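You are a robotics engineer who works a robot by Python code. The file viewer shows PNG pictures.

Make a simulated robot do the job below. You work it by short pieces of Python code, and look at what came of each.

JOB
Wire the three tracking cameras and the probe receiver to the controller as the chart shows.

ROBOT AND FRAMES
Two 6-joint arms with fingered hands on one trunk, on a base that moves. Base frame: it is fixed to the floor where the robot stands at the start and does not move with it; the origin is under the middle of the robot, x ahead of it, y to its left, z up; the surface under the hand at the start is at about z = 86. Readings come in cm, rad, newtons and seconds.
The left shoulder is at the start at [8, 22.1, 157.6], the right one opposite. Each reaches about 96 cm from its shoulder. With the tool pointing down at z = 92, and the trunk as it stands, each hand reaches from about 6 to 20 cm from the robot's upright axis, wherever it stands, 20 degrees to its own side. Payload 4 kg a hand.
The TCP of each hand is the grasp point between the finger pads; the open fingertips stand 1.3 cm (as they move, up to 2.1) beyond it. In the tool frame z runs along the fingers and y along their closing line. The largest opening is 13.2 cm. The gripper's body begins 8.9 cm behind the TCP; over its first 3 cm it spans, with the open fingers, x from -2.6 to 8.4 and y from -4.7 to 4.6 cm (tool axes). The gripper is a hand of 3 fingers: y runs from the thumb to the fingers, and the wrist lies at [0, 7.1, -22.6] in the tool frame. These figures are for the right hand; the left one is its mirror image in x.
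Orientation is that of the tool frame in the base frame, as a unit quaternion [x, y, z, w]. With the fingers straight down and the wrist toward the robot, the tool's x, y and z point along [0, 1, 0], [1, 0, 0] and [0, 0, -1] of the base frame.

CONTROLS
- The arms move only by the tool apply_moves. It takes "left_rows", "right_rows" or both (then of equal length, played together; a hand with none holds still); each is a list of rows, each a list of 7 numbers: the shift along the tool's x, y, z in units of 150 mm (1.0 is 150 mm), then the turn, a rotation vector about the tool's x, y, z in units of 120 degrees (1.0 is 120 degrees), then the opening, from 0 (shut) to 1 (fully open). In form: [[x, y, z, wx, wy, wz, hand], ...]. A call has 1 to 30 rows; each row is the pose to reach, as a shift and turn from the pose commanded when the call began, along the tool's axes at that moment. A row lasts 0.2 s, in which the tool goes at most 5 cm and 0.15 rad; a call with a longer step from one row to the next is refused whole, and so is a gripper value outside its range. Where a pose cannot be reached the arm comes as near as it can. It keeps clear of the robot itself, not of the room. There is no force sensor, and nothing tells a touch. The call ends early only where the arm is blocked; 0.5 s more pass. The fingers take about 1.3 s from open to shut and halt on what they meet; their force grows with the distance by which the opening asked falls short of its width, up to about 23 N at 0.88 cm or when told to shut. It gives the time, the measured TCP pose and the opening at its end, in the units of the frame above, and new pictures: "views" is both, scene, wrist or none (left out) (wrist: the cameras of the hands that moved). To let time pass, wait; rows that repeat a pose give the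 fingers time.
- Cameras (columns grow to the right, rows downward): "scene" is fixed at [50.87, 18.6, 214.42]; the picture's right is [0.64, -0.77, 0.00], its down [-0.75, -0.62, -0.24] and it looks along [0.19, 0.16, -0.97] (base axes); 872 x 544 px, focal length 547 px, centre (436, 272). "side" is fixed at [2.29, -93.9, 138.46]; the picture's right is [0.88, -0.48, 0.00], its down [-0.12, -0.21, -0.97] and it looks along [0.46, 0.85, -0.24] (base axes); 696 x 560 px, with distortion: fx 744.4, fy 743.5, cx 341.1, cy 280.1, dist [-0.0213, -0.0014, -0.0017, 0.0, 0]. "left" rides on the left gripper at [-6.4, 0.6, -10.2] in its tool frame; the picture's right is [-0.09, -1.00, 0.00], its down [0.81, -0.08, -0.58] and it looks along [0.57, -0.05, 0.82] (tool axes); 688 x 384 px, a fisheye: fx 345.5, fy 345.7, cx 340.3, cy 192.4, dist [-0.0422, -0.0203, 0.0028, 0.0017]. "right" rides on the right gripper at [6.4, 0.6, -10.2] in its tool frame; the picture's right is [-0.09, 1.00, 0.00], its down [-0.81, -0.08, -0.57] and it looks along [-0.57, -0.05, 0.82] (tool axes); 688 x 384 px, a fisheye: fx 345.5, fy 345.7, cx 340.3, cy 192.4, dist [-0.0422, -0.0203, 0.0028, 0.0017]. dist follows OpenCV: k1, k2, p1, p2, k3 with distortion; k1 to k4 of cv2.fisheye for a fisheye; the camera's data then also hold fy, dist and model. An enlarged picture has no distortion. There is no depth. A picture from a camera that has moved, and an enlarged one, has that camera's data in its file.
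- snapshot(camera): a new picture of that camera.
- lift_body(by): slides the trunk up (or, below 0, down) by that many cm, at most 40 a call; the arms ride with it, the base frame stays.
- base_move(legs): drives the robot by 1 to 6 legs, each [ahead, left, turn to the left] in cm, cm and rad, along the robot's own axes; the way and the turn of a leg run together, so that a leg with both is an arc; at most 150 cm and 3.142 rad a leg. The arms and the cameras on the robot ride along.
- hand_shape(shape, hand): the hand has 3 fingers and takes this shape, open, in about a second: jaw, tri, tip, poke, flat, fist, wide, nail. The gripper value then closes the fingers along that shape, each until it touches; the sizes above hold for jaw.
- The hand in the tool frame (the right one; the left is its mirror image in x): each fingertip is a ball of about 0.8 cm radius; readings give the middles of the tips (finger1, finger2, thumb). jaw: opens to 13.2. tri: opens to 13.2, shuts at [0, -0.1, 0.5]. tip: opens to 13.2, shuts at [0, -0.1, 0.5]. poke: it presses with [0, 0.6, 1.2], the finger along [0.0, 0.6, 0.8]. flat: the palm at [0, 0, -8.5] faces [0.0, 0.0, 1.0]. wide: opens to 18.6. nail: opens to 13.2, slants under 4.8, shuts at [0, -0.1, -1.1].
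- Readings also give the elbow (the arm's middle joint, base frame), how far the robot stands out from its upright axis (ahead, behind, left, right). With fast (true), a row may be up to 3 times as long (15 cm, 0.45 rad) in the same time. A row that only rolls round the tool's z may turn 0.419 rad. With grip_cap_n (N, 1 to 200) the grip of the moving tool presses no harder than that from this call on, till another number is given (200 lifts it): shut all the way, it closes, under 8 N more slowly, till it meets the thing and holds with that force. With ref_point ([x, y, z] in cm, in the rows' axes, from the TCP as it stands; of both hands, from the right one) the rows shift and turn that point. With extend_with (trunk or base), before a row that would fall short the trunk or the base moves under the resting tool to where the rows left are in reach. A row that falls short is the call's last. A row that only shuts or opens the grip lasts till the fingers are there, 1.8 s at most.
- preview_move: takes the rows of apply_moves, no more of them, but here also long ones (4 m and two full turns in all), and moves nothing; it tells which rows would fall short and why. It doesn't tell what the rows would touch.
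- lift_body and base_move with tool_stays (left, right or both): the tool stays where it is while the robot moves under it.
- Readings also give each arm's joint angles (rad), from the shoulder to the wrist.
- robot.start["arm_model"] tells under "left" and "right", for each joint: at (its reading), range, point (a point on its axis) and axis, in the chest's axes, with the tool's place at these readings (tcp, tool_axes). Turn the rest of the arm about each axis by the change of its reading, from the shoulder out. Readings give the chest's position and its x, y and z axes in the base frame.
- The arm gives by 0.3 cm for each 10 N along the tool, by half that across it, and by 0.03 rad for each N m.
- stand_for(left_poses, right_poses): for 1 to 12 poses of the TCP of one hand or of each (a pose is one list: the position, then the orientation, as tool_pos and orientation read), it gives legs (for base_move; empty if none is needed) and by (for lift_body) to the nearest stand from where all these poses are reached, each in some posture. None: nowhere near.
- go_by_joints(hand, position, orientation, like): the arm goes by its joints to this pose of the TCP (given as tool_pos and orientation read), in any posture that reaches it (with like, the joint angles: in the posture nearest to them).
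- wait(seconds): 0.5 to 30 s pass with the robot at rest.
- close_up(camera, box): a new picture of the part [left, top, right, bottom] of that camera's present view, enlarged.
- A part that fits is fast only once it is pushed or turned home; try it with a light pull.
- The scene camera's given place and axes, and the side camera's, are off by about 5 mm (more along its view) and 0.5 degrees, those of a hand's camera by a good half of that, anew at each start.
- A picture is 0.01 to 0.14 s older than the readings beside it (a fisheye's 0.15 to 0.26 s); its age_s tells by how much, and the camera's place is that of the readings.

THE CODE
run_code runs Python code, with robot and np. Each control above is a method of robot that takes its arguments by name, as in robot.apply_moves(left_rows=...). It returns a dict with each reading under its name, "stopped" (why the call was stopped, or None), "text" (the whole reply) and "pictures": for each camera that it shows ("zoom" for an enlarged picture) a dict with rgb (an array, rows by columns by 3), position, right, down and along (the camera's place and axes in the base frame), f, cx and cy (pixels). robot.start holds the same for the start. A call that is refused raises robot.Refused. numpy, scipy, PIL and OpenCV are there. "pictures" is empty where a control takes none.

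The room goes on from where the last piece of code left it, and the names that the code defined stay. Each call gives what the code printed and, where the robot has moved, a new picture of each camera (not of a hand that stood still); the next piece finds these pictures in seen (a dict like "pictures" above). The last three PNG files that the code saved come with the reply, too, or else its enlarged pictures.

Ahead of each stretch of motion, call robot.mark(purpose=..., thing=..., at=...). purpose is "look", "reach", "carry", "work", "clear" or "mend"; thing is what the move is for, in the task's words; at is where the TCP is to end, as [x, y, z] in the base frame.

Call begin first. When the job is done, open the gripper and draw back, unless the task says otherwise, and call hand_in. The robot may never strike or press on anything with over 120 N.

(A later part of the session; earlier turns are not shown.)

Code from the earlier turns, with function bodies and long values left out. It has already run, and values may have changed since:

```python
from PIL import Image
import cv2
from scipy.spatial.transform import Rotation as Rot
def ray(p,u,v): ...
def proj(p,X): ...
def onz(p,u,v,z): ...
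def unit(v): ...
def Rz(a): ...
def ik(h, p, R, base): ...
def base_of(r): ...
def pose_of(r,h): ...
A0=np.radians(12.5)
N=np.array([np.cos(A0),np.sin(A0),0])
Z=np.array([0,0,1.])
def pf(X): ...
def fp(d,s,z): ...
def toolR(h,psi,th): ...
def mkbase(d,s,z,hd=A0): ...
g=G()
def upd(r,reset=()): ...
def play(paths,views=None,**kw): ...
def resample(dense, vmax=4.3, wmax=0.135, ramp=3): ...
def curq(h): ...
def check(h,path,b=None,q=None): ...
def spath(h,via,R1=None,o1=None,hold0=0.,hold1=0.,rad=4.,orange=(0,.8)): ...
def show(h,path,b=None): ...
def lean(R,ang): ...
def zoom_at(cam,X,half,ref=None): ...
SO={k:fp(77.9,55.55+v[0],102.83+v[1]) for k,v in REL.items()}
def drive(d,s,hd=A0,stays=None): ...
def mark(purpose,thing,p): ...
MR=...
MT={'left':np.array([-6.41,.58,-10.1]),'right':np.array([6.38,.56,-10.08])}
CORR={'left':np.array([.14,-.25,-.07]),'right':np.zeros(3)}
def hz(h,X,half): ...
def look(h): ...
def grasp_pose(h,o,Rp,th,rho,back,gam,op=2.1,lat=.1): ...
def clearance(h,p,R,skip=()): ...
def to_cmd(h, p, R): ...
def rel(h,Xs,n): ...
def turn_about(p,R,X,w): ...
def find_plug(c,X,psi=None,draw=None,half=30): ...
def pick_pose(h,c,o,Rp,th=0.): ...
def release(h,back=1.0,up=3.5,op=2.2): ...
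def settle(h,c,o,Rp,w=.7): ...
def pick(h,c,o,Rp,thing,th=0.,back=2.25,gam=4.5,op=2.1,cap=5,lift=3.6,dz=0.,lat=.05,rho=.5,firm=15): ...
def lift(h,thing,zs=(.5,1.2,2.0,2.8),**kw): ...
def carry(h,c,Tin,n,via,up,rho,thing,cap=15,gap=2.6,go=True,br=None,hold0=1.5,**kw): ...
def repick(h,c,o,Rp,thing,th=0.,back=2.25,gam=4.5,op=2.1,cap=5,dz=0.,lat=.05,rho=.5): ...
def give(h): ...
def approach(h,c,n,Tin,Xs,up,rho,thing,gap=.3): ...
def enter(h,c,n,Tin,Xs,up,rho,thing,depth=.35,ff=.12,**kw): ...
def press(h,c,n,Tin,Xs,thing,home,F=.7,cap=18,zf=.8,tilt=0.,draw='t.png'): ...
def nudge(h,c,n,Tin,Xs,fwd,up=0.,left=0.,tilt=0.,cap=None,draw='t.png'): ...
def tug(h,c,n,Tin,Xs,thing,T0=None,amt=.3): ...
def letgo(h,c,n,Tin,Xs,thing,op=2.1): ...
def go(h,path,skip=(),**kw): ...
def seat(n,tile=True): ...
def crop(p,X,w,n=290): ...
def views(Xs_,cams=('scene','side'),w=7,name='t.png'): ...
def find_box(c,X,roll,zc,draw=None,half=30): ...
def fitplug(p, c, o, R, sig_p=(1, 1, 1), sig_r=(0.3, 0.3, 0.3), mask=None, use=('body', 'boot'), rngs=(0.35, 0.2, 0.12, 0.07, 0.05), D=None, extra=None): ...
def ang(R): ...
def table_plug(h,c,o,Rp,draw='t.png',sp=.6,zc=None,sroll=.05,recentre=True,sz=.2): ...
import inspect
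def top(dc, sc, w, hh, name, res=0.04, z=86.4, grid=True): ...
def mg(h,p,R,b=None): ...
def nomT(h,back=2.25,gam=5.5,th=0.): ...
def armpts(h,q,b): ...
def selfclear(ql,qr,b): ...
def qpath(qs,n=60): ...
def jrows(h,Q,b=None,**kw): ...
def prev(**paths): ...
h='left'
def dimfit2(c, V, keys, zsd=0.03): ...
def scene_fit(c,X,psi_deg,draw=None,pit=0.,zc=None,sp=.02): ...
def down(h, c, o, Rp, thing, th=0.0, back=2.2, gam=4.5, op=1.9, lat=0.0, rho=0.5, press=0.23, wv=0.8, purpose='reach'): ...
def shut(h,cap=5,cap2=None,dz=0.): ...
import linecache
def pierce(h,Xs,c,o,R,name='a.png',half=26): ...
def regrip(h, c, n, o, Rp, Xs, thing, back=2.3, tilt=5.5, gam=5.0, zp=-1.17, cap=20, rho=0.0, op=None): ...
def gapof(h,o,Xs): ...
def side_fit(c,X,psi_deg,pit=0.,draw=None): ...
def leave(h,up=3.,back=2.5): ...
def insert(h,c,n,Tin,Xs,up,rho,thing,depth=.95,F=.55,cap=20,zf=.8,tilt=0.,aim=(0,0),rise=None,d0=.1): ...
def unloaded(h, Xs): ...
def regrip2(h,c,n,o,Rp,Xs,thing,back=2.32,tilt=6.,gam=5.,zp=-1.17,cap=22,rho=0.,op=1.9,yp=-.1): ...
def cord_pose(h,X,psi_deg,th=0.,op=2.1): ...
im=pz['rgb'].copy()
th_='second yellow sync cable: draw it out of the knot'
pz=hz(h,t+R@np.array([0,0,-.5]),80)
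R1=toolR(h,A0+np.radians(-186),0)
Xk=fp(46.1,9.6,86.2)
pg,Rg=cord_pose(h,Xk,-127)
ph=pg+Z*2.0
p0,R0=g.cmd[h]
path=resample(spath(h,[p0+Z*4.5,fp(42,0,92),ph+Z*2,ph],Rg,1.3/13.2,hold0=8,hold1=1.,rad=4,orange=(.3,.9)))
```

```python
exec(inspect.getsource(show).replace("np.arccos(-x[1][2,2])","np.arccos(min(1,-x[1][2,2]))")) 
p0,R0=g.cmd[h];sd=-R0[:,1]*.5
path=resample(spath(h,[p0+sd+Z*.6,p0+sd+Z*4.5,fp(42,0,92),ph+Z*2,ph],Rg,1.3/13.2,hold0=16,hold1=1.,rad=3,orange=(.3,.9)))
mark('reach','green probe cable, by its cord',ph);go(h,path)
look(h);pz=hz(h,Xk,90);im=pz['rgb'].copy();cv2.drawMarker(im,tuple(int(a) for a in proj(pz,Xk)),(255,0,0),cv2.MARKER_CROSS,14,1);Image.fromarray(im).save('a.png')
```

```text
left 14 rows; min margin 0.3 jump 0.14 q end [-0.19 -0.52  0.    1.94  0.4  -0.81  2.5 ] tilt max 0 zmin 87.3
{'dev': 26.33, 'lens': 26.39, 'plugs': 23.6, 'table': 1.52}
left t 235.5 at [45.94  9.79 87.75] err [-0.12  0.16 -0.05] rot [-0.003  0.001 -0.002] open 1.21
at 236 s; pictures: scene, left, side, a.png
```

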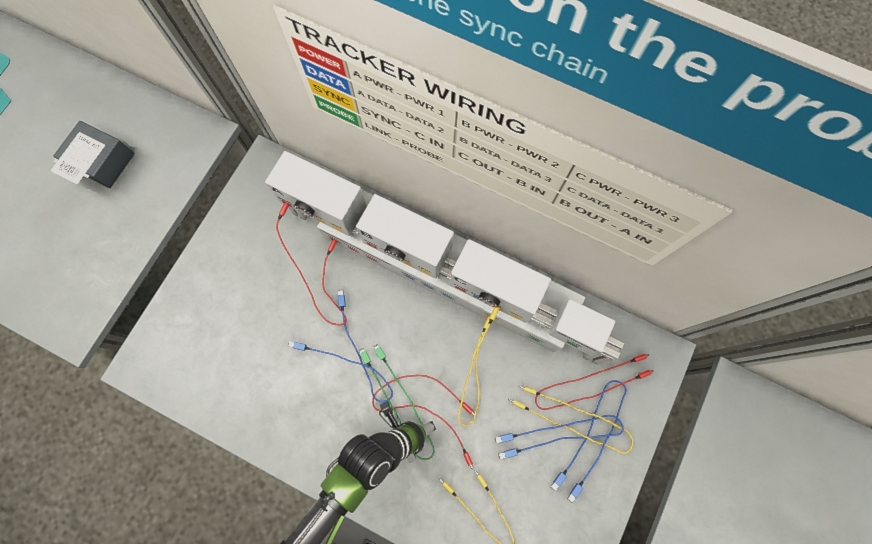

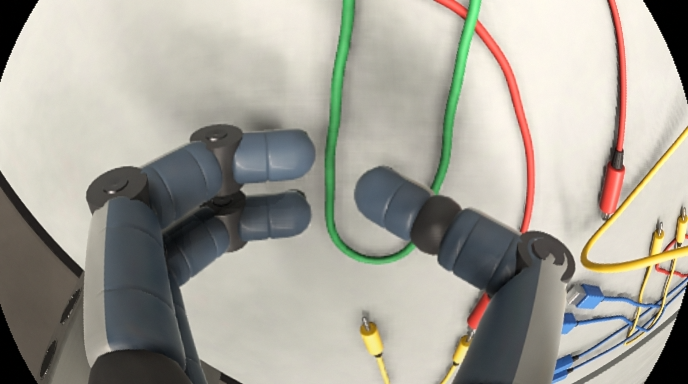

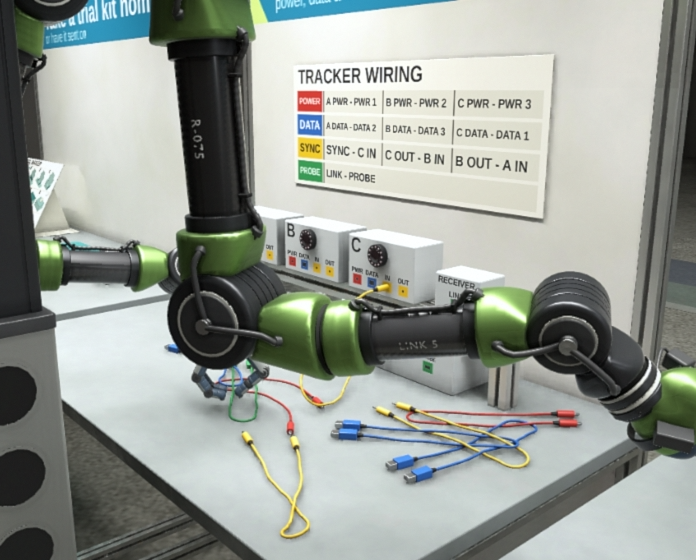

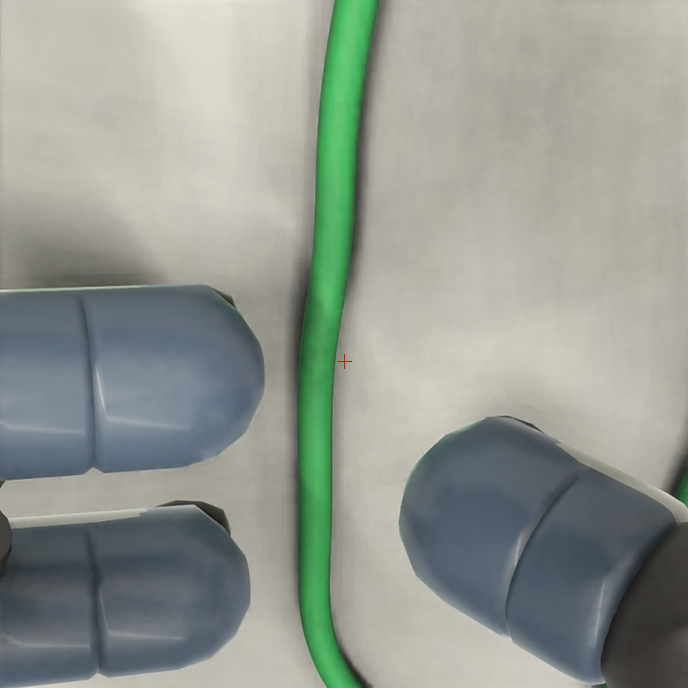

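```python
th_='green probe cable: draw it out of the blue loop'
Xk=onz(pz,317,360,86.22);pg,Rg=cord_pose(h,Xk,-127);p1,R1=to_cmd(h,pg,Rg);p1[2]=85.6
path=resample(spath(h,[p1+Z*1.,p1],R1,rad=.5),vmax=.9,ramp=2);mark('reach','green probe cable, by its cord',p1)
play({h:path+[(p1,R1,0.)]},grip_cap_n=10);print(g.r[h+'_fingertips'])
path=resample(spath(h,[p1+Z*1.5,fp(42,5,87.1),fp(36,1.5,87.1)],toolR(h,A0+np.radians(-153),0),rad=1.2,hold0=2),vmax=1.5,ramp=2)
mark('carry',th_,path[-1][0]);go(h,path)
top(50,20,60,48,'a.png',res=.052)
```

```text
left t 237.5 at [45.86  9.62 85.94] err [-0.06 -0.08  0.34] rot [ 0.    -0.002 -0.002] open 0.0
[[-1.16, 0.47, -0.87], [1.26, 0.66, -1.07], [0.0, -0.71, -1.19]]
left 11 rows; min margin 0.4 jump 0.07 q end [-0.75 -0.62  0.    1.97  0.35 -0.71  2.6 ] tilt max 0 zmin 86.3
{'dev': 26.5, 'lens': 27.83, 'plugs': 23.67, 'table': 0.56}
left t 240.6 at [36.    1.63 87.15] err [-0.    0.13  0.05] rot [-0.003  0.01   0.002] open 0.0
at 241 s; pictures: scene, left, side, a.png
```

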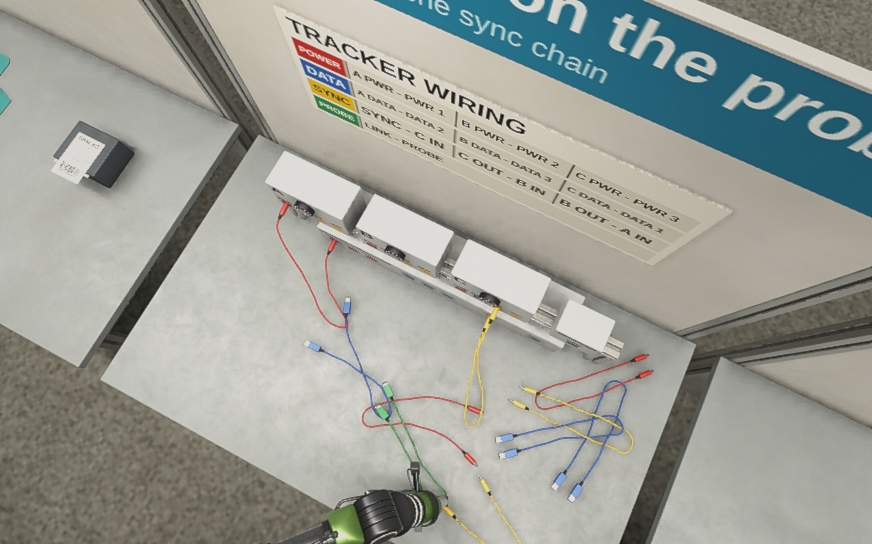

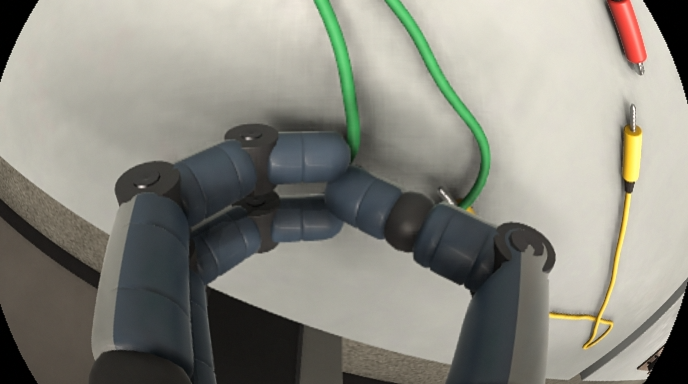

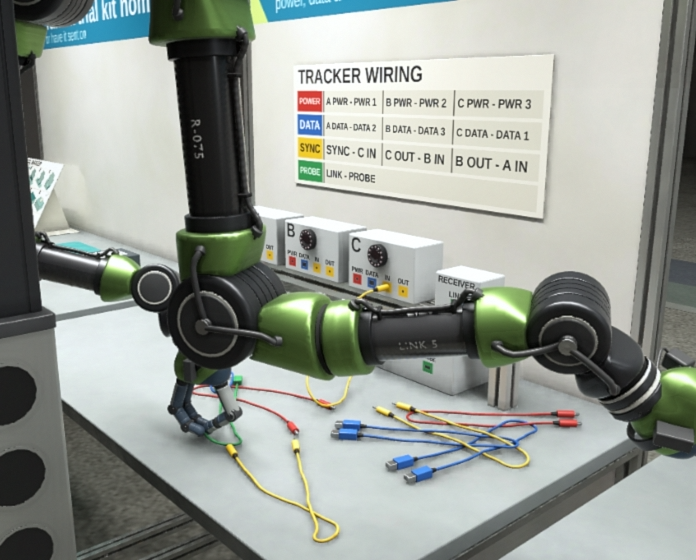

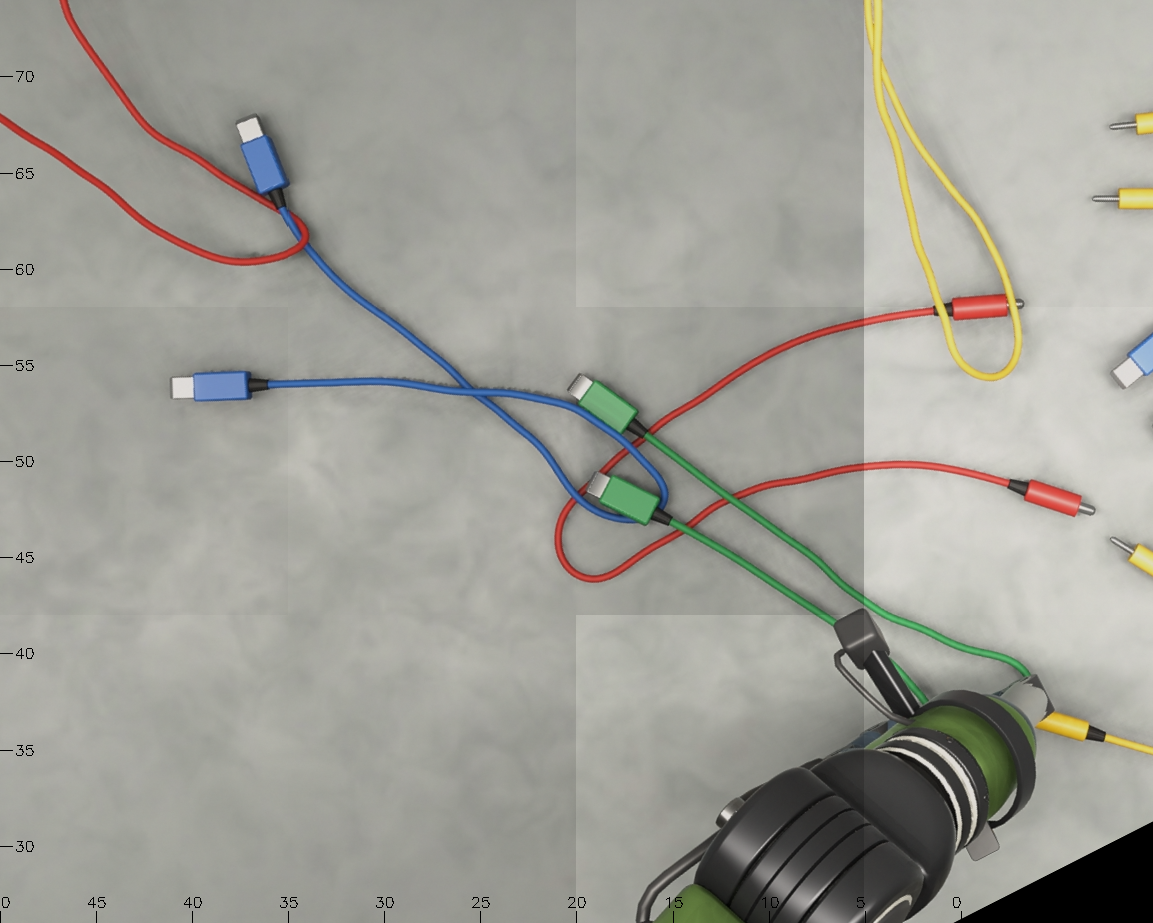

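```python
b=base_of(g.r);R0=g.cmd[h][1]
for z in(100,108,114,120):
    print(z,[(P2,[ (lambda o:(round(o[0][1],2),o[0][0][[0,1,3,5,6]].round(1).tolist()) if o else None)(ik(h,fp(*P2,z),lean(R0,a),b)) for a in(0,.35)]) for P2 in[(38,4),(44,12)]])
print(g.r['left_fingertips'])
```

```text
100 [((38, 4), [(np.float64(0.19), [-0.5, -0.7, 2.4, -1.1, 2.5]), (np.float64(0.22), [-0.7, -0.4, 2.3, -1.5, 2.8])]), ((44, 12), [(np.float64(0.26), [0.1, -0.5, 2.3, -1.5, 2.0]), (np.float64(0.31), [-0.3, -0.4, 2.3, -1.6, 2.4])])]
108 [((38, 4), [(np.float64(-0.02), [-0.5, -0.6, 2.6, -1.4, 2.6]), (np.float64(0.09), [-0.7, -0.4, 2.5, -1.8, 2.8])]), ((44, 12), [(np.float64(0.05), [0.1, -0.5, 2.5, -1.7, 2.2]), (np.float64(0.12), [-0.3, -0.3, 2.4, -1.9, 2.4])])]
114 [((38, 4), [(np.float64(-0.17), [-0.5, -0.5, 2.7, -1.6, 2.7]), (np.float64(-0.03), [-0.7, -0.3, 2.6, -2.0, 2.9])]), ((44, 12), [(np.float64(-0.09), [0.1, -0.4, 2.7, -1.9, 2.3]), (np.float64(-0.08), [-0.3, -0.2, 2.6, -2.1, 2.5])])]
120 [((38, 4), [(np.float64(-0.29), [-0.5, -0.3, 2.9, -1.9, 2.8]), (np.float64(-0.27), [-0.7, -0.1, 2.7, -2.3, 2.9])]), ((44, 12), [(np.float64(-0.19), [0.1, -0.2, 2.8, -2.1, 2.5]), (np.float64(-0.33), [-0.3, -0.0, 2.7, -2.3, 2.6])])]
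[[-1.21, 0.4, -0.98], [1.21, 0.29, -1.1], [-0.11, -0.63, -1.19]]
at 241 s; pictures: none, as the robot has not moved
```

```python
def drives(pts,hd=A0):
    b=base_of(g.r);x=np.array([b[0],b[1],0]);a=b[2];legs=[]
    for d,s in pts:
        t=fp(d,s,0);dh=hd-a;v=Rz(-(a+dh/2))@(t-x)/np.sinc(dh/2/np.pi);legs.append([float(v[0]),float(v[1]),float(dh)]);x=t;a=hd
    r=robot.base_move(legs=legs);upd(r,['left','right']);b=base_of(r)
    print('base',pf([b[0],b[1],b[3]]).round(2),round(np.degrees(b[2]),2),r['stopped'],'t',r['time_s'],'L',pf(r['left_tool_pos']).round(2),'R',pf(r['right_tool_pos']).round(2))
th_='green probe cable: lay it aside'
path=resample(spath(h,[fp(37,3,93),fp(38,5,101)],toolR(h,A0+np.radians(-170),0),rad=3),vmax=2.5,ramp=2)
mark('carry',th_,fp(29,62,87));go(h,path)
drives([(-3,3),(3,33)])
top(48,30,76,48,'a.png',res=.06)
```

```text
left 7 rows; min margin 0.18 jump 0.12 q end [-0.36 -0.64  0.    2.39  0.6  -1.38  2.1 ] tilt max 0 zmin 88.3
{'dev': 31.31, 'lens': 30.12, 'plugs': 29.42, 'table': 2.51}
left t 243.1 at [ 38.     5.13 100.92] err [ 0.    0.13 -0.08] rot [-0.    -0.002 -0.004] open 0.0
base [  3.52  32.19 153.68] 12.2 None t 246.7 L [ 26.89  41.75 100.96] R [ 41.15 -38.49 108.69]
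at 247 s; pictures: scene, right, left, side, a.png
```

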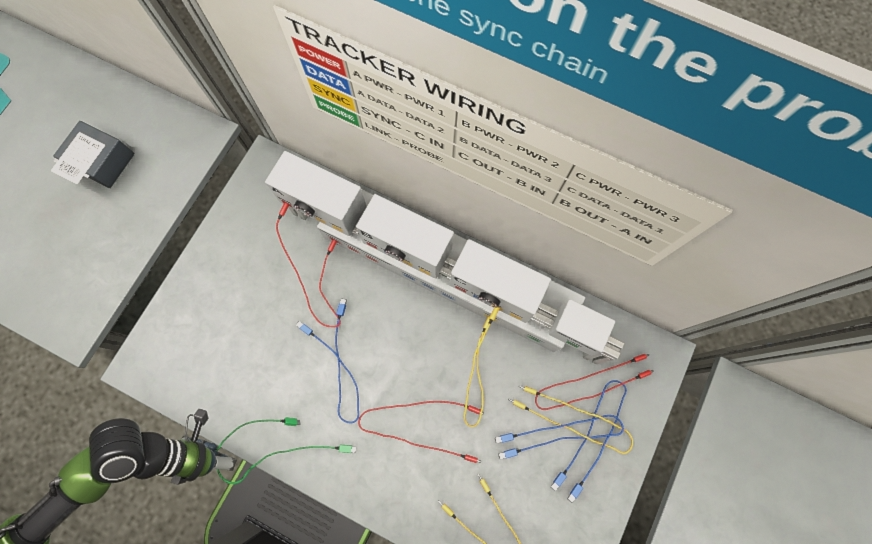

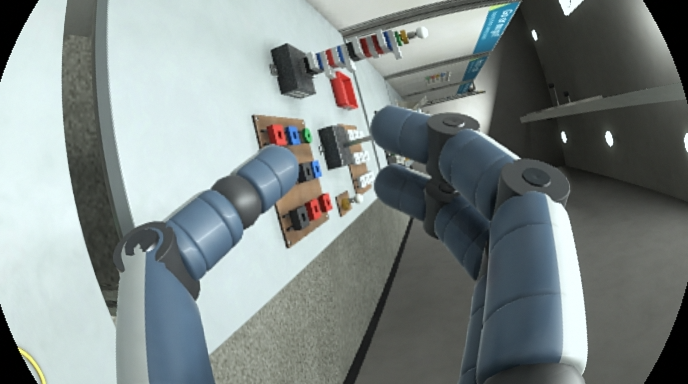

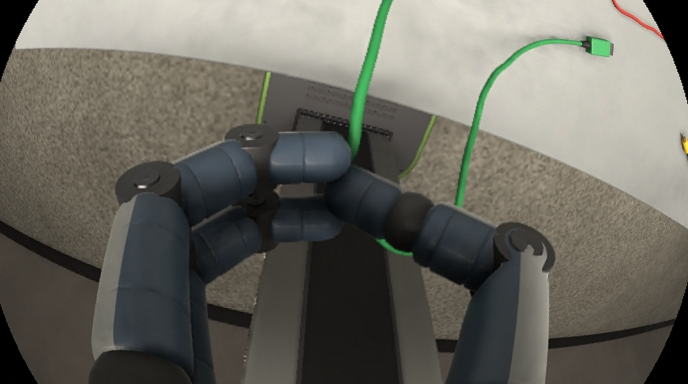

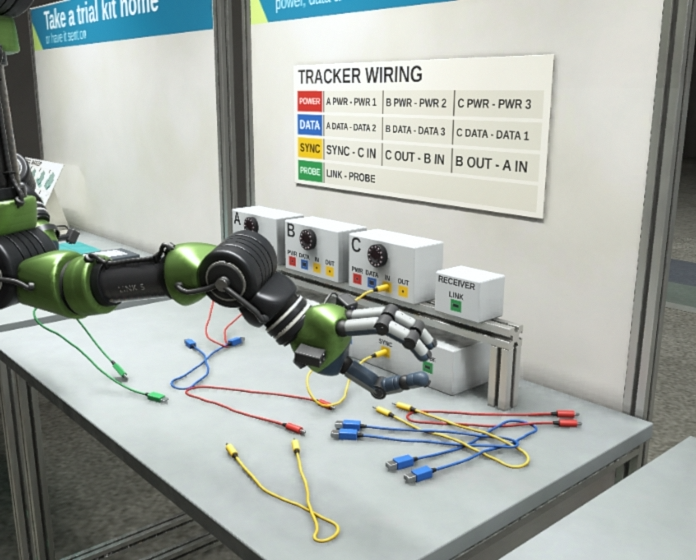

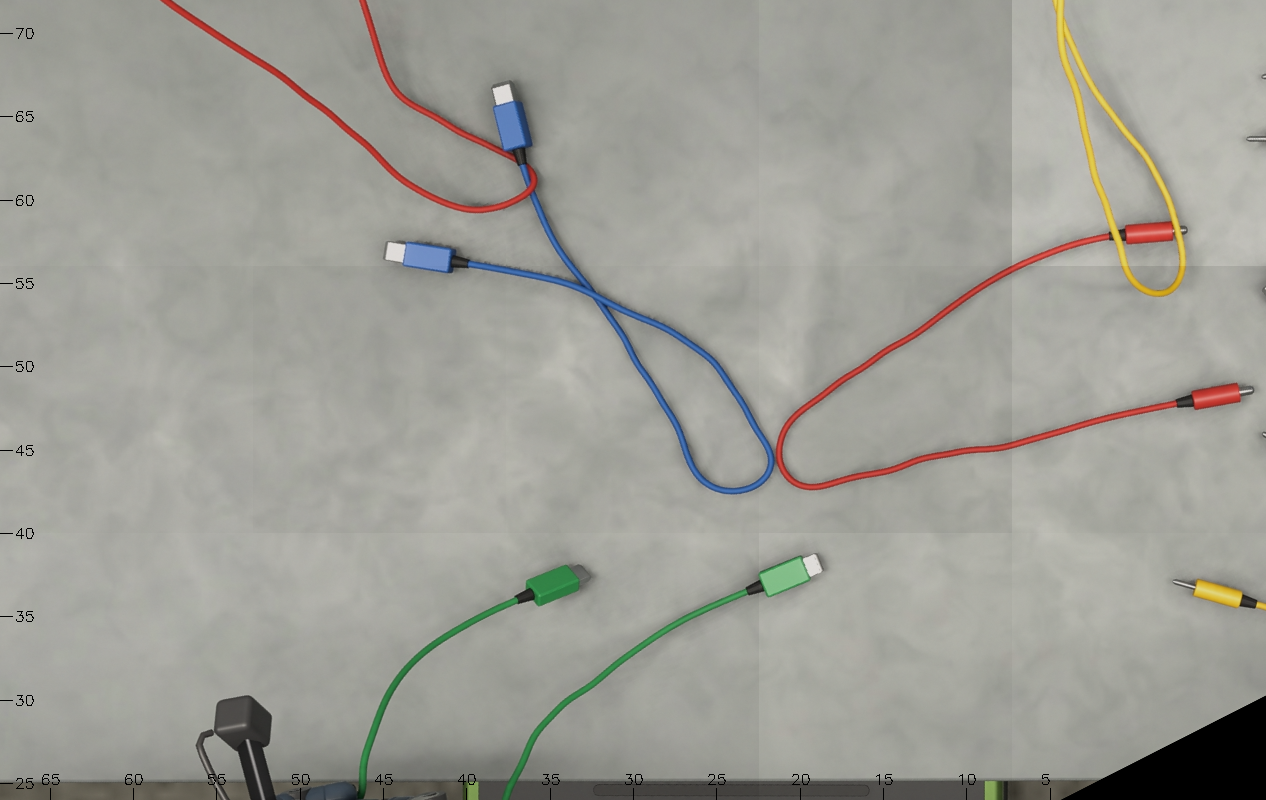

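```python
R1=toolR(h,A0+np.radians(-195),0)
path=resample(spath(h,[fp(35,50,96),fp(38,58,89.5),fp(38,58.5,86.1)],R1,rad=4,hold1=2),vmax=2.8,ramp=2)
m,j,q=check(h,path);print(q,armpts(h,q,base_of(g.r))[2])
go(h,path+[(path[-1][0],R1,2.4/13.2)])
top(48,45,56,48,'a.png',res=.06)
```

```text
[ 0.394 -0.192  0.     1.649  0.568 -1.876  0.978] [  5.134  20.447 116.203]
left 12 rows; min margin 0.08 jump 0.14 q end [ 0.39 -0.19  0.    1.65  0.57 -1.88  0.98] tilt max 0 zmin 86.1
{'dev': 31.33, 'lens': 31.39, 'plugs': 28.66, 'table': 0.36}
left t 250.9 at [38.02 58.57 86.02] err [ 0.02  0.07 -0.08] rot [ 0.003 -0.003 -0.   ] open 2.31
at 251 s; pictures: scene, left, side, a.png
```

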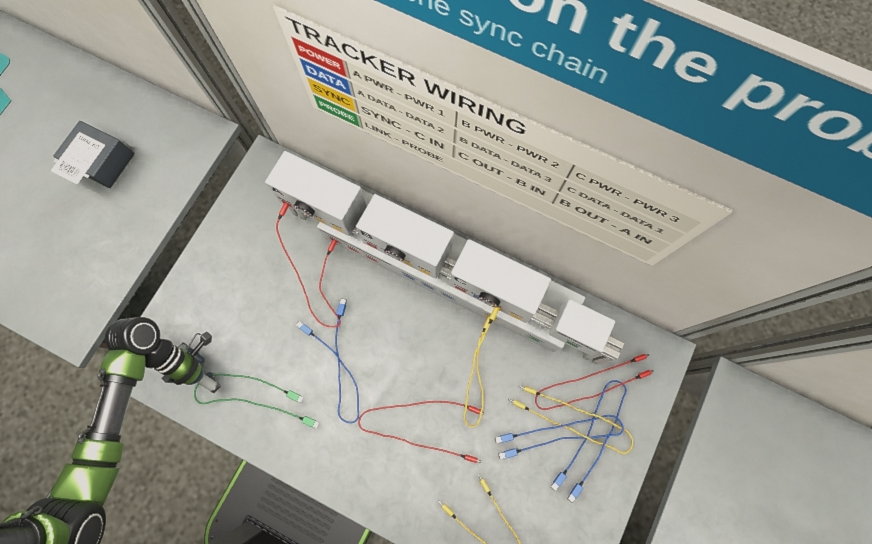

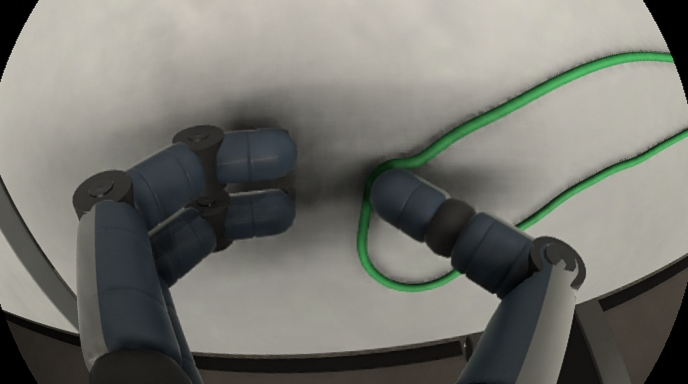

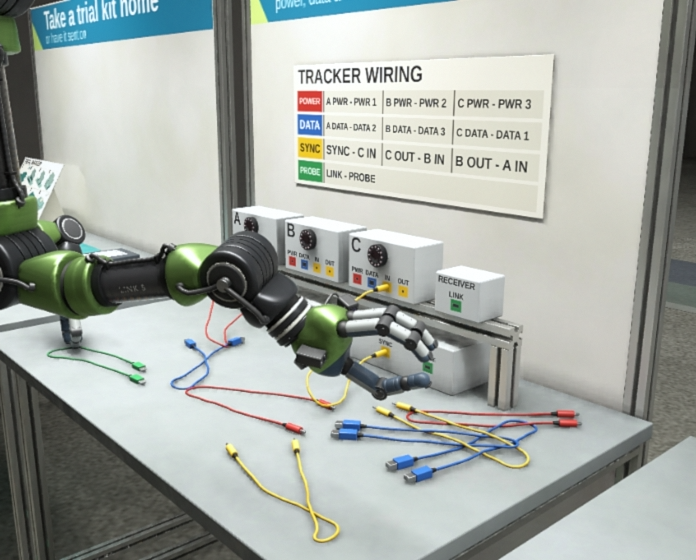

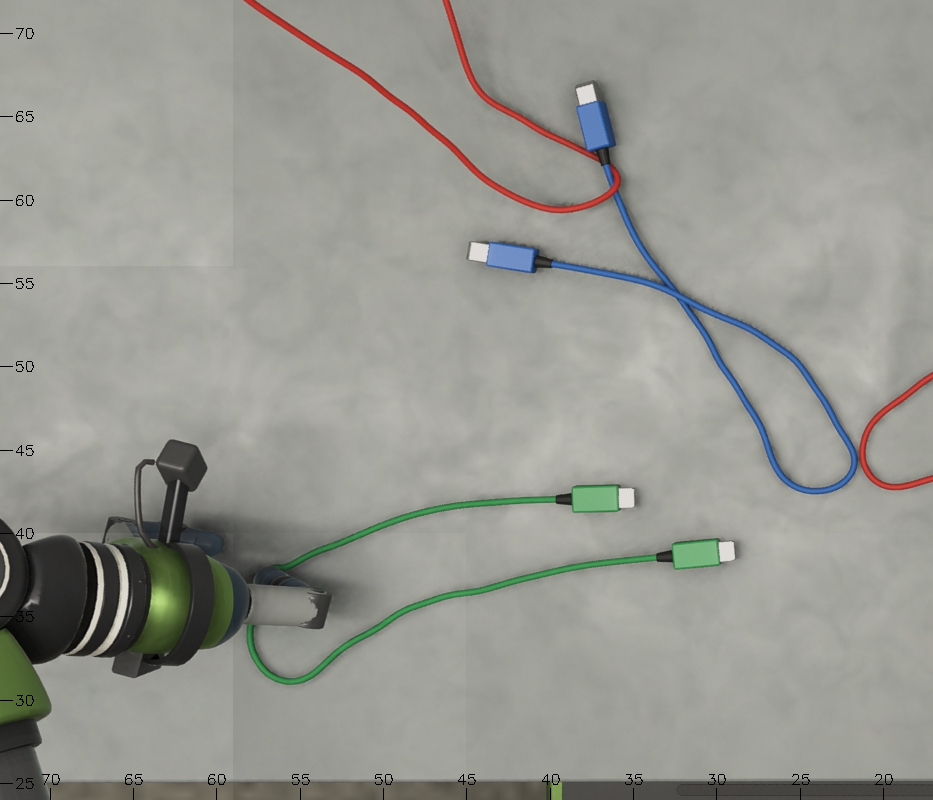

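```python
def handview(h,name,half=50):
    p,R=pose_of(g.r,h);pz=zoom_at('side',p+R@np.array([0,0,-3.]),half);im=pz['rgb'].copy()
    for t_ in g.r[h+'_fingertips']:
        X=p+R@np.array(t_);uv=proj(pz,X);cv2.circle(im,tuple(int(a) for a in uv),int(.8*pz['f']/np.linalg.norm(X-pz['position'])),(255,0,0),1)
    Image.fromarray(im).save(name);return pz,p,R
pzs,p_,R_s=handview('right','a.png',48);print(R_s.T@unit(p_-pzs['position']),g.r['right_fingertips'])
pr=look('right');im=cv2.resize(pr['rgb'],None,fx=2,fy=2,interpolation=cv2.INTER_CUBIC);t,R=pr['_tool']
for t_ in g.r['right_fingertips']:
    X=t+R@np.array(t_);uv=proj(pr,X)*2+.5;cv2.circle(im,tuple(int(a) for a in uv),int(2*.8*345/np.linalg.norm(X-pr['position'])),(255,0,0),1)
Image.fromarray(im).save('b.png')
print(MR,MT)
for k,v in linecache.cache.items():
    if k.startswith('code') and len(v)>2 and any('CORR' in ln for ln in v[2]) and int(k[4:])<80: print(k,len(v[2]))
```

```text
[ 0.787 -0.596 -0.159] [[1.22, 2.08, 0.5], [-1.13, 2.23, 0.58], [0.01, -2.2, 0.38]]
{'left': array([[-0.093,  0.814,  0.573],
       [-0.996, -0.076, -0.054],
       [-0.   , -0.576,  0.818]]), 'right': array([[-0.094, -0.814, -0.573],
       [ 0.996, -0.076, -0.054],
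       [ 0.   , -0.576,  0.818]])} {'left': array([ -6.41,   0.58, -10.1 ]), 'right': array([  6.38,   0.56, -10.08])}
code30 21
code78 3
at 251 s; pictures: a.png, b.png
```

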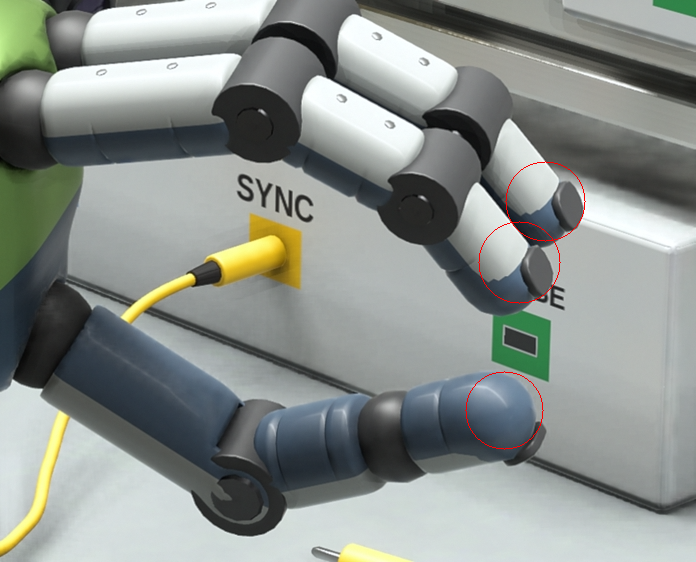

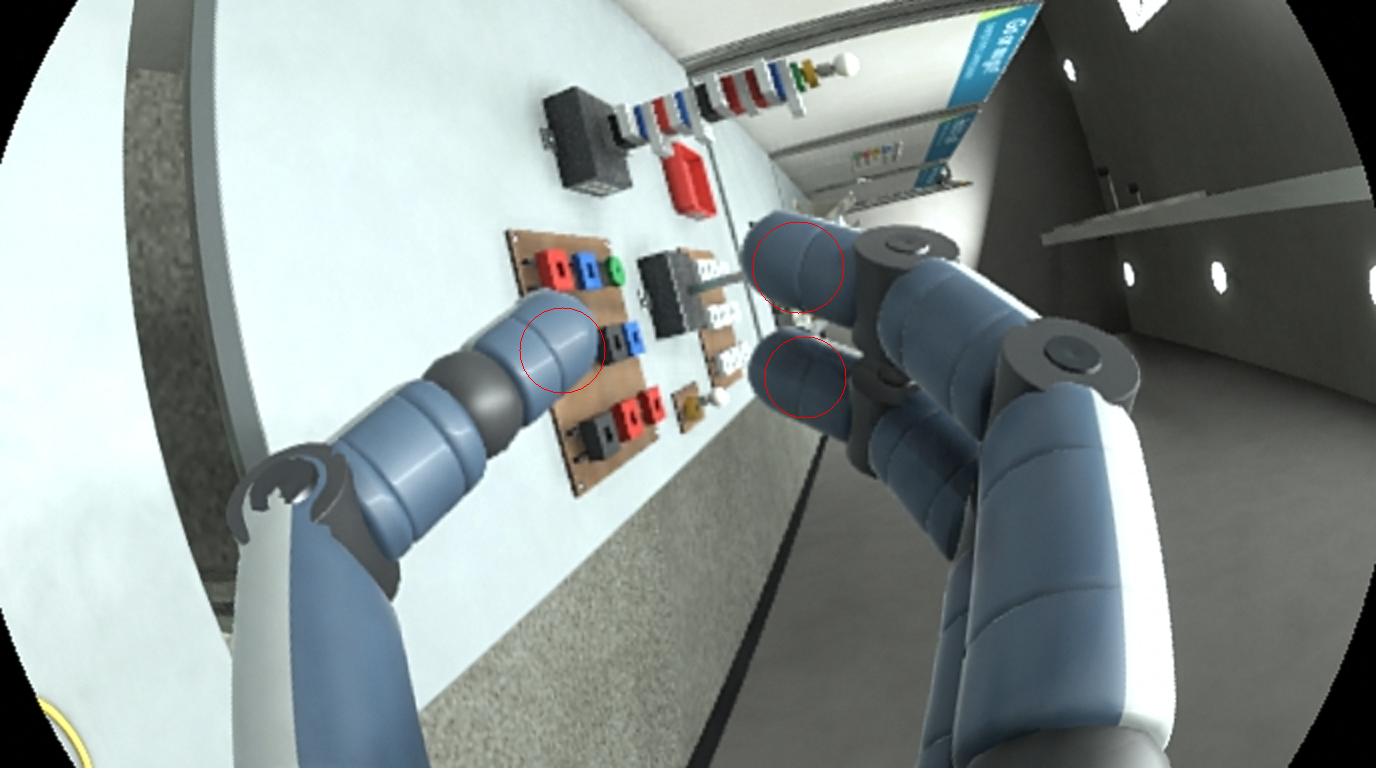

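```python
look('right');t,R=g.last['right']['_tool'];pz=hz('right',t+R@np.array([0,0,.5]),100);im=pz['rgb'].copy()
tips=np.array([[1.2,2.14,.52],[-1.2,2.16,.53],[0,-2.2,.39]])
for X in tips:
    W=t+R@X;uv=proj(pz,W);print(uv.round(0),round(.8*pz['f']/np.linalg.norm(W-pz['position']),1));cv2.circle(im,tuple(int(a) for a in uv),int(.8*pz['f']/np.linalg.norm(W-pz['position'])),(255,0,0),1)
Image.fromarray(cv2.resize(im,None,fx=1.5,fy=1.5,interpolation=cv2.INTER_CUBIC)).save('a.png');PZR=pz
```

```text
[534. 241.] 73.3
[534. 425.] 66.4
[150. 375.] 69.4
at 251 s; pictures: a.png
```

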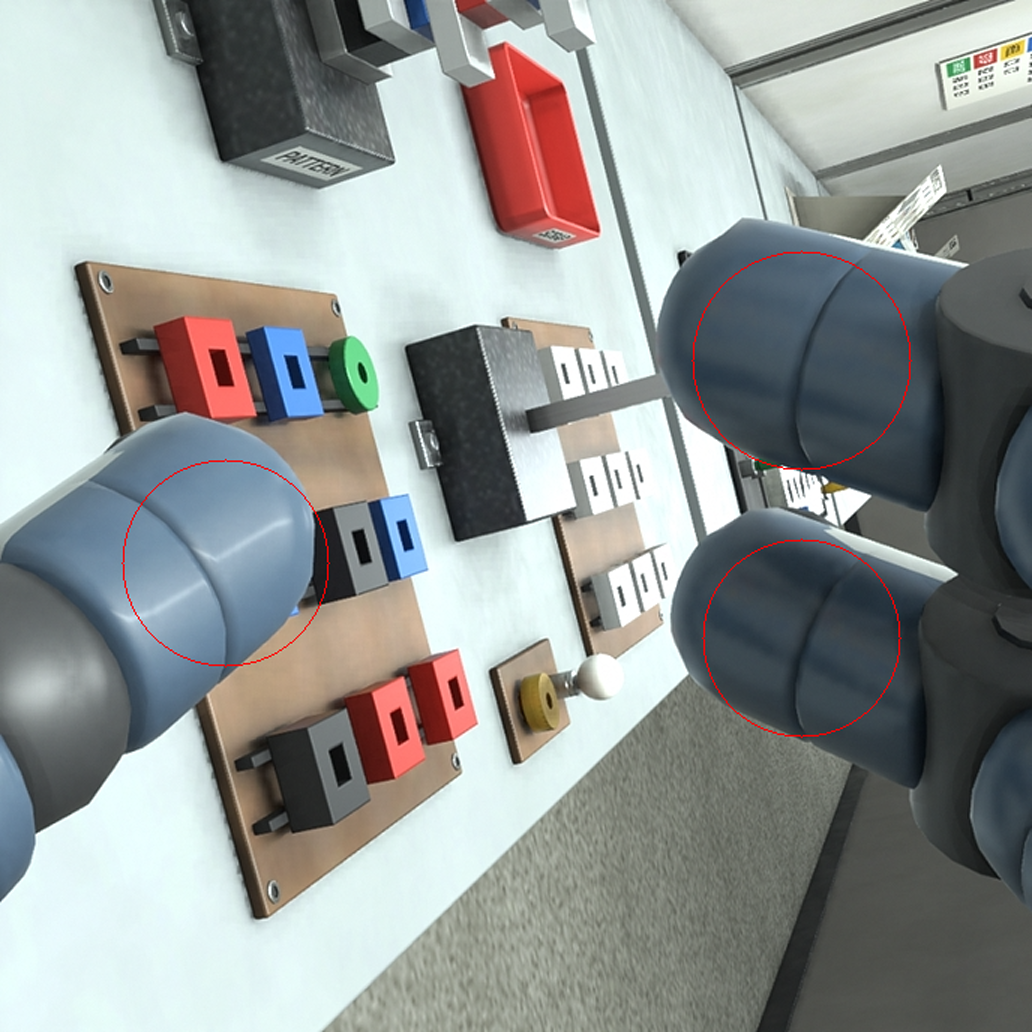

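```python
CORR['right']=np.array([-.17,.17,-.2])
def atx(p,uv,x):
    t,R=p['_tool'];o_,d_=ray(p,*uv);o_=R.T@(o_-t);d_=R.T@d_;return (o_+d_*(x-o_[0])/d_[0]).round(2)
pr=look('right');pl=look('left');print(g.r['right_fingertips'],g.r['left_fingertips'])
for uv,x in[((453.5,123.5),2.25),((537.5,176),2.35),((235,200),0),((142.5,241.5),1.1),((445,187),-.15)]: print('tip shape',atx(pr,uv,x))
for uv,x in[((198,137),-2.25),((100,187),-2.35),((450,228),0),((557,257),-1.1),((208,203),.15)]: print('nail shape',atx(pl,uv,x))
Image.fromarray(hz('left',pl['_tool'][0]+pl['_tool'][1]@np.array([0,3,-2]),130)['rgb']).save('a.png')
```

```text
[[1.22, 2.08, 0.5], [-1.13, 2.23, 0.58], [0.01, -2.2, 0.38]] [[-1.23, 2.05, -1.01], [1.22, 1.99, -1.11], [0.04, -2.13, -1.16]]
tip shape [ 2.25  3.54 -1.7 ]
tip shape [ 2.35  4.68 -4.72]
tip shape [ 0.   -3.36 -1.39]
tip shape [ 1.1  -5.04 -4.55]
tip shape [-0.15  3.54 -1.35]
nail shape [-2.25  3.75 -2.37]
nail shape [-2.35  5.32 -5.07]
nail shape [ 0.   -3.57 -2.65]
nail shape [-1.1  -5.89 -4.99]
nail shape [ 0.15  3.84 -2.12]
at 251 s; pictures: a.png
```

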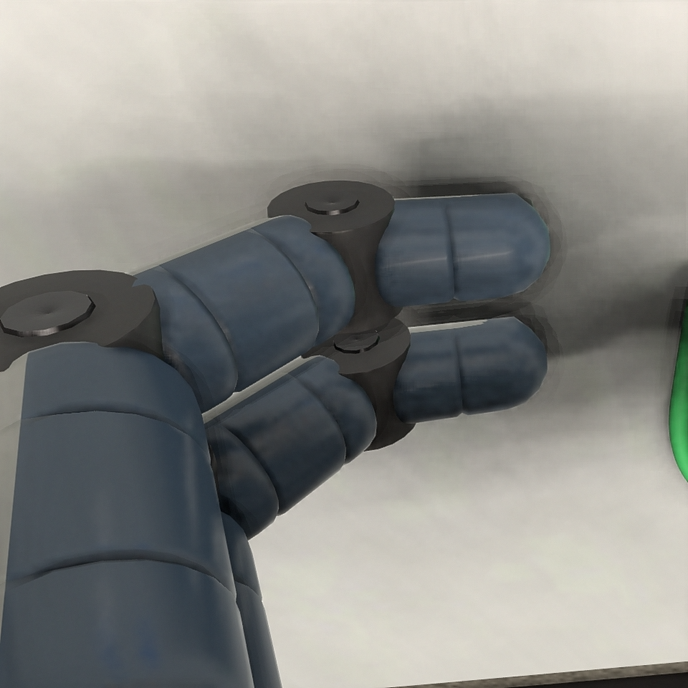

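```python
g.shape={'left':'nail','right':'tip'};g.w=.15
def body_pts(h,p,R):
    sx=-1 if h=='left' else 1;S=[];w=g.w
    if g.shape[h]=='nail':
        F_=[(1.2+w,-1.1,.83),(2.1+w,-1.7,.8),(3.0+w,-2.25,.92),(3.9+w,-3.65,.95),(4.85+w*.6,-5.05,1.15),(4.5,-6.2,1.05),(4,-7.4,1.05)];T_=[(-1.3-w,-1.2,.83),(-2.75-w,-2.65,.92),(-4-w,-3.8,1.),(-5.3-w*.6,-5,1.15),(-4.8,-6.3,1.05),(-4.3,-7.5,1.05)]
    else:
        F_=[(1.25+w,.5,.83),(1.95+w,-.5,.8),(2.65+w,-1.5,.92),(3.4+w,-3.1,.95),(4.15+w*.6,-4.7,1.15),(3.9,-6.1,1.05),(3.6,-7.4,1.05)];T_=[(-1.35-w,.4,.83),(-2.55-w,-1.4,.92),(-3.5-w,-3,1.),(-4.5-w*.6,-4.55,1.15),(-4.2,-6.1,1.05),(-3.9,-7.5,1.05)]
    for x in(-1.2,1.2): S+=[((x,y,z),r_) for y,z,r_ in F_]
    S+=[((0,y,z),r_) for y,z,r_ in T_]
    S+=[((0,y,-11.6),2.8) for y in(-1.8,0,1.8)]+[((0,1.6,-15.5),3.3),((0,3.6,-18.2),3.3),((0,7.1,-22.6),4.3),((sx*7,.6,-10.6),1.8)]
    return np.array([p+R@np.array(c) for c,r_ in S]),np.array([r_ for c,r_ in S])
def sockpose(h,n,gap,tilt,gam=8.,back=2.25,rho=0.,zp=None):
    sg=1 if h=='left' else -1;zp=zp if zp is not None else(-.85 if g.shape[h]=='nail' else .7)
    R=Rot.from_rotvec(-N*np.radians(rho)).as_matrix()@toolR(h,A0-sg*np.radians(gam),np.radians(tilt));return SO[n]-N*(gap+back)-R@np.array([0,-.05,zp]),R
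g.w=.25
for hh,shp in(('left','nail'),('left','tip'),('right','tip')):
    g.shape[hh]=shp
    for n_ in('DATA1','DATA2','DATA3','ADATA','BDATA','CDATA'):
        f_=lambda gp,t_:min(v for k,v in clearance(hh,*sockpose(hh,n_,gp,t_)).items() if k in('dev','lens'))
        print(hh,shp,n_,'half in',[f_(.6,t_) for t_ in(2,4,6)],'home',[f_(0,t_) for t_ in(4,6,8,10)],'plugs',clearance(hh,*sockpose(hh,n_,0,6))['plugs'])
g.shape={'left':'nail','right':'tip'}
```

```text
left nail DATA1 half in [0.21, 0.58, 0.95] home [-0.01, 0.36, 0.49, 0.5] plugs 11.98
left nail DATA2 half in [0.21, 0.58, 0.95] home [-0.01, 0.36, 0.49, 0.5] plugs 8.0
left nail DATA3 half in [-0.67, 0.05, 0.77] home [-0.52, 0.19, 0.49, 0.5] plugs 5.04
left nail ADATA half in [0.2, 0.43, 0.63] home [-0.17, 0.04, 0.22, 0.4] plugs 0.51
left nail BDATA half in [0.2, 0.43, 0.63] home [-0.17, 0.04, 0.22, 0.4] plugs 18.02
left nail CDATA half in [0.2, 0.43, 0.63] home [-0.17, 0.04, 0.22, 0.4] plugs 0.09
left tip DATA1 half in [-0.03, 0.38, 0.83] home [-0.09, 0.33, 0.49, 0.5] plugs 12.84
left tip DATA2 half in [0.23, 0.66, 1.07] home [0.06, 0.47, 0.49, 0.5] plugs 9.1
left tip DATA3 half in [0.03, 0.7, 1.07] home [0.17, 0.47, 0.49, 0.5] plugs 5.89
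left tip ADATA half in [0.11, 0.3, 0.47] home [-0.3, -0.11, 0.01, 0.13] plugs 0.87
left tip BDATA half in [0.11, 0.3, 0.47] home [-0.3, -0.11, 0.01, 0.13] plugs 18.03
left tip CDATA half in [0.11, 0.3, 0.47] home [-0.3, -0.11, 0.01, 0.13] plugs 0.74
right tip DATA1 half in [-0.81, -0.26, 0.3] home [-0.85, -0.29, 0.27, 0.5] plugs 14.71
right tip DATA2 half in [-0.25, 0.39, 1.03] home [-0.17, 0.47, 0.49, 0.5] plugs 10.69
right tip DATA3 half in [0.23, 0.66, 1.07] home [0.06, 0.47, 0.49, 0.5] plugs 5.96
right tip ADATA half in [0.08, 0.26, 0.45] home [-0.31, -0.13, 0.05, 0.23] plugs 0.7
right tip BDATA half in [0.08, 0.26, 0.45] home [-0.31, -0.13, 0.05, 0.23] plugs 17.93
right tip CDATA half in [0.08, 0.26, 0.45] home [-0.31, -0.13, 0.05, 0.23] plugs 0.89
at 251 s; pictures: none, as the robot has not moved
```

```python
oP,RP=scene_fit('b',fp(56.6,42.3,86.6),82,draw='a.png')
g.w=.25;pg,Rg=grasp_pose(h,oP,RP,np.radians(3),0.,2.25,np.radians(8))
for bs in(-2,4,8,12,16,20):
    bb=mkbase(15,bs,153.7);print(bs,'pick',mg(h,pg,Rg,bb),[(n_,mg(h,*sockpose(h,n_,-.8,6),bb)) for n_ in('DATA1','CDATA','DATA2','DATA3','BDATA')])
p=zoom_at('side',oP-RP[:,0]*2,30);Image.fromarray(p['rgb']).save('b.png')
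```

```text
scene plug [56.85 43.62 86.61] [81.  -0.1  1. ] 167 0.16
-2 pick [0.11, 0.11] [('DATA1', [0.71, 0.43]), ('CDATA', [0.24, 0.24]), ('DATA2', [0.65, 0.44]), ('DATA3', [0.6, 0.44]), ('BDATA', [0.46, 0.38])]
4 pick [0.03, 0.03] [('DATA1', [0.64, 0.44]), ('CDATA', [0.2, 0.2]), ('DATA2', [0.59, 0.44]), ('DATA3', [0.55, 0.43]), ('BDATA', [0.39, 0.39])]
8 pick [-0.01, -0.01] [('DATA1', [0.6, 0.44]), ('CDATA', [0.18, 0.18]), ('DATA2', [0.56, 0.43]), ('DATA3', [0.48, 0.43]), ('BDATA', [0.34, 0.34])]
12 pick [-0.05, -0.05] [('DATA1', [0.57, 0.43]), ('CDATA', [0.18, 0.18]), ('DATA2', [0.5, 0.43]), ('DATA3', [0.35, 0.35]), ('BDATA', [0.3, 0.3])]
16 pick [-0.08, -0.08] [('DATA1', [0.53, 0.43]), ('CDATA', [0.19, 0.19]), ('DATA2', [0.39, 0.39]), ('DATA3', [0.14, 0.14]), ('BDATA', [0.26, 0.26])]
20 pick [-0.1, -0.1] [('DATA1', [0.42, 0.42]), ('CDATA', [0.23, 0.23]), ('DATA2', [0.21, 0.21]), ('DATA3', []), ('BDATA', [0.23, 0.23])]
at 251 s; pictures: a.png, b.png
```

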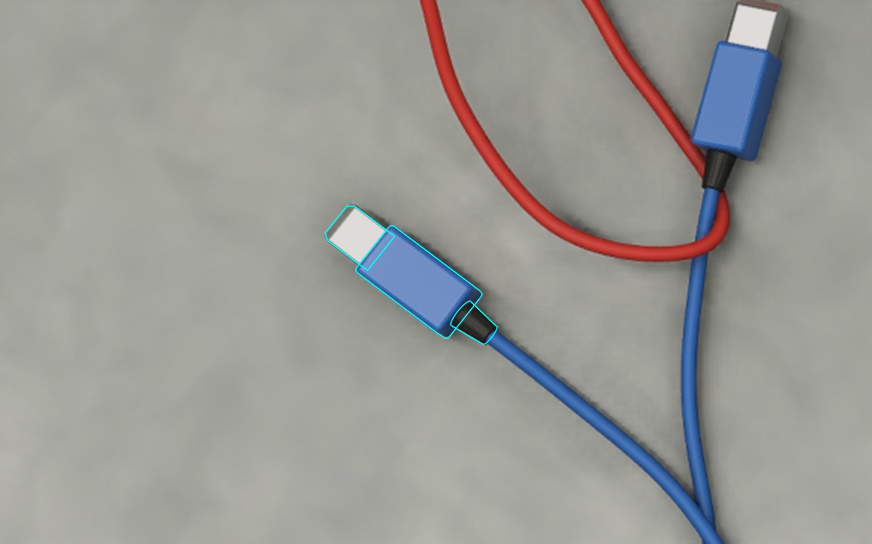

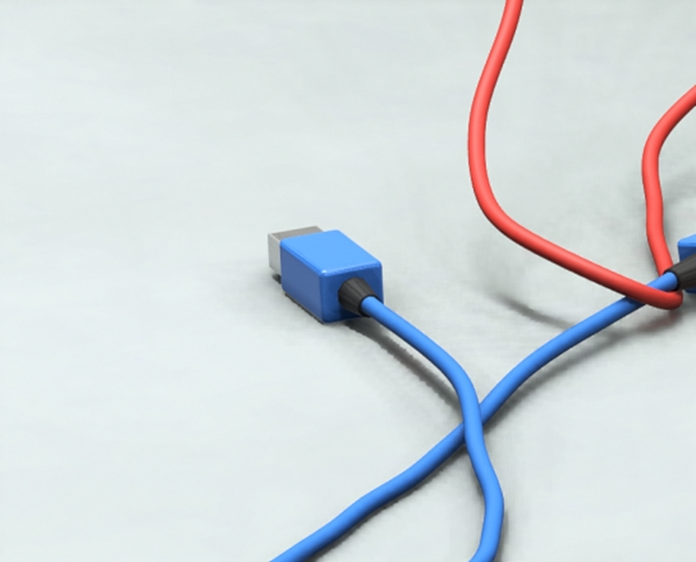

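```python
print('here',mg(h,pg,Rg))
for z in(153.7,157.7):
  for d in(3.5,9,15):
    print(z,d,[(bs,mg(h,pg,Rg,mkbase(d,bs,z))[:1],mg(h,*sockpose(h,'DATA1',-.8,6),mkbase(d,bs,z))[:1]) for bs in(-4,2,10,20,32)])
```

```text
here [0.08, -0.24]
153.7 3.5 [(-4, [0.13], []), (2, [0.2], []), (10, [0.1], []), (20, [0.05], []), (32, [0.09], [])]
153.7 9 [(-4, [0.18], [0.3]), (2, [0.1], [0.29]), (10, [0.01], [0.15]), (20, [-0.05], []), (32, [-0.04], [])]
153.7 15 [(-4, [0.14], [0.71]), (2, [0.06], [0.67]), (10, [-0.03], [0.58]), (20, [-0.1], [0.42]), (32, [-0.11], [])]
157.7 3.5 [(-4, [], []), (2, [], []), (10, [0.13], []), (20, [0.17], []), (32, [], [])]
157.7 9 [(-4, [0.29], []), (2, [0.24], []), (10, [0.15], []), (20, [0.09], []), (32, [0.12], [])]
157.7 15 [(-4, [0.26], [0.51]), (2, [0.18], [0.5]), (10, [0.09], [0.41]), (20, [0.02], [0.06]), (32, [0.02], [])]
at 251 s; pictures: none, as the robot has not moved
```

```python
p0,R0=g.cmd[h];sd=-R0[:,1]*.5;mark('clear','green probe cable',p0+Z*6)
play({h:[(p0+sd+Z*.3,R0,g.op[h]),(p0+sd+Z*1.2,R0,g.op[h]),(p0+sd+Z*2,R0,g.op[h])]})
ph=pg+Z*2.3;mark('reach','blue data cable plug',ph)
r=robot.lift_body(by=4);upd(r,['left','right'])
drive(15,0)
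path=resample(spath(h,[fp(53,37,92),ph+Z*2,ph],Rg,2.3/13.2,hold1=1.5,rad=3))
go(h,path)
oP,RP=table_plug(h,'b',oP,RP)
```

```text
left t 252.0 at [37.98 58.16 87.96] err [ 0.11  0.14 -0.14] rot [ 0.003 -0.003 -0.   ] open 2.32
base [ 15.15  -0.65 157.55] 13.18 None t 256.2 L [49.18 25.9  91.99] R [ 53.57 -70.28 112.9 ]
left 15 rows; min margin -0.2 jump 0.16 q end [ 0.39  0.18  0.    1.18 -0.49 -1.87 -0.71] tilt max 3 zmin 88.2
{'dev': 10.76, 'lens': 11.61, 'plugs': 13.52, 'table': 2.38}
Traceback (most recent call last):
  File "code155", line 7, in <module>
    go(h,path)
    ~~^^^^^^^^
  File "code70", line 5, in go
    if m[2:].min()<0.02 if len(m)>2 else False: raise RuntimeError('margin '+str(m))
                                                ^^^^^^^^^^^^^^^^^^^^^^^^^^^^^^^^^^^^
RuntimeError: margin [ 0.06  0.01 -0.06 -0.11 -0.15 -0.18 -0.2  -0.19 -0.18 -0.14 -0.09 -0.04  0.03  0.09  0.14]
at 256 s; pictures: scene, right, left, side
```

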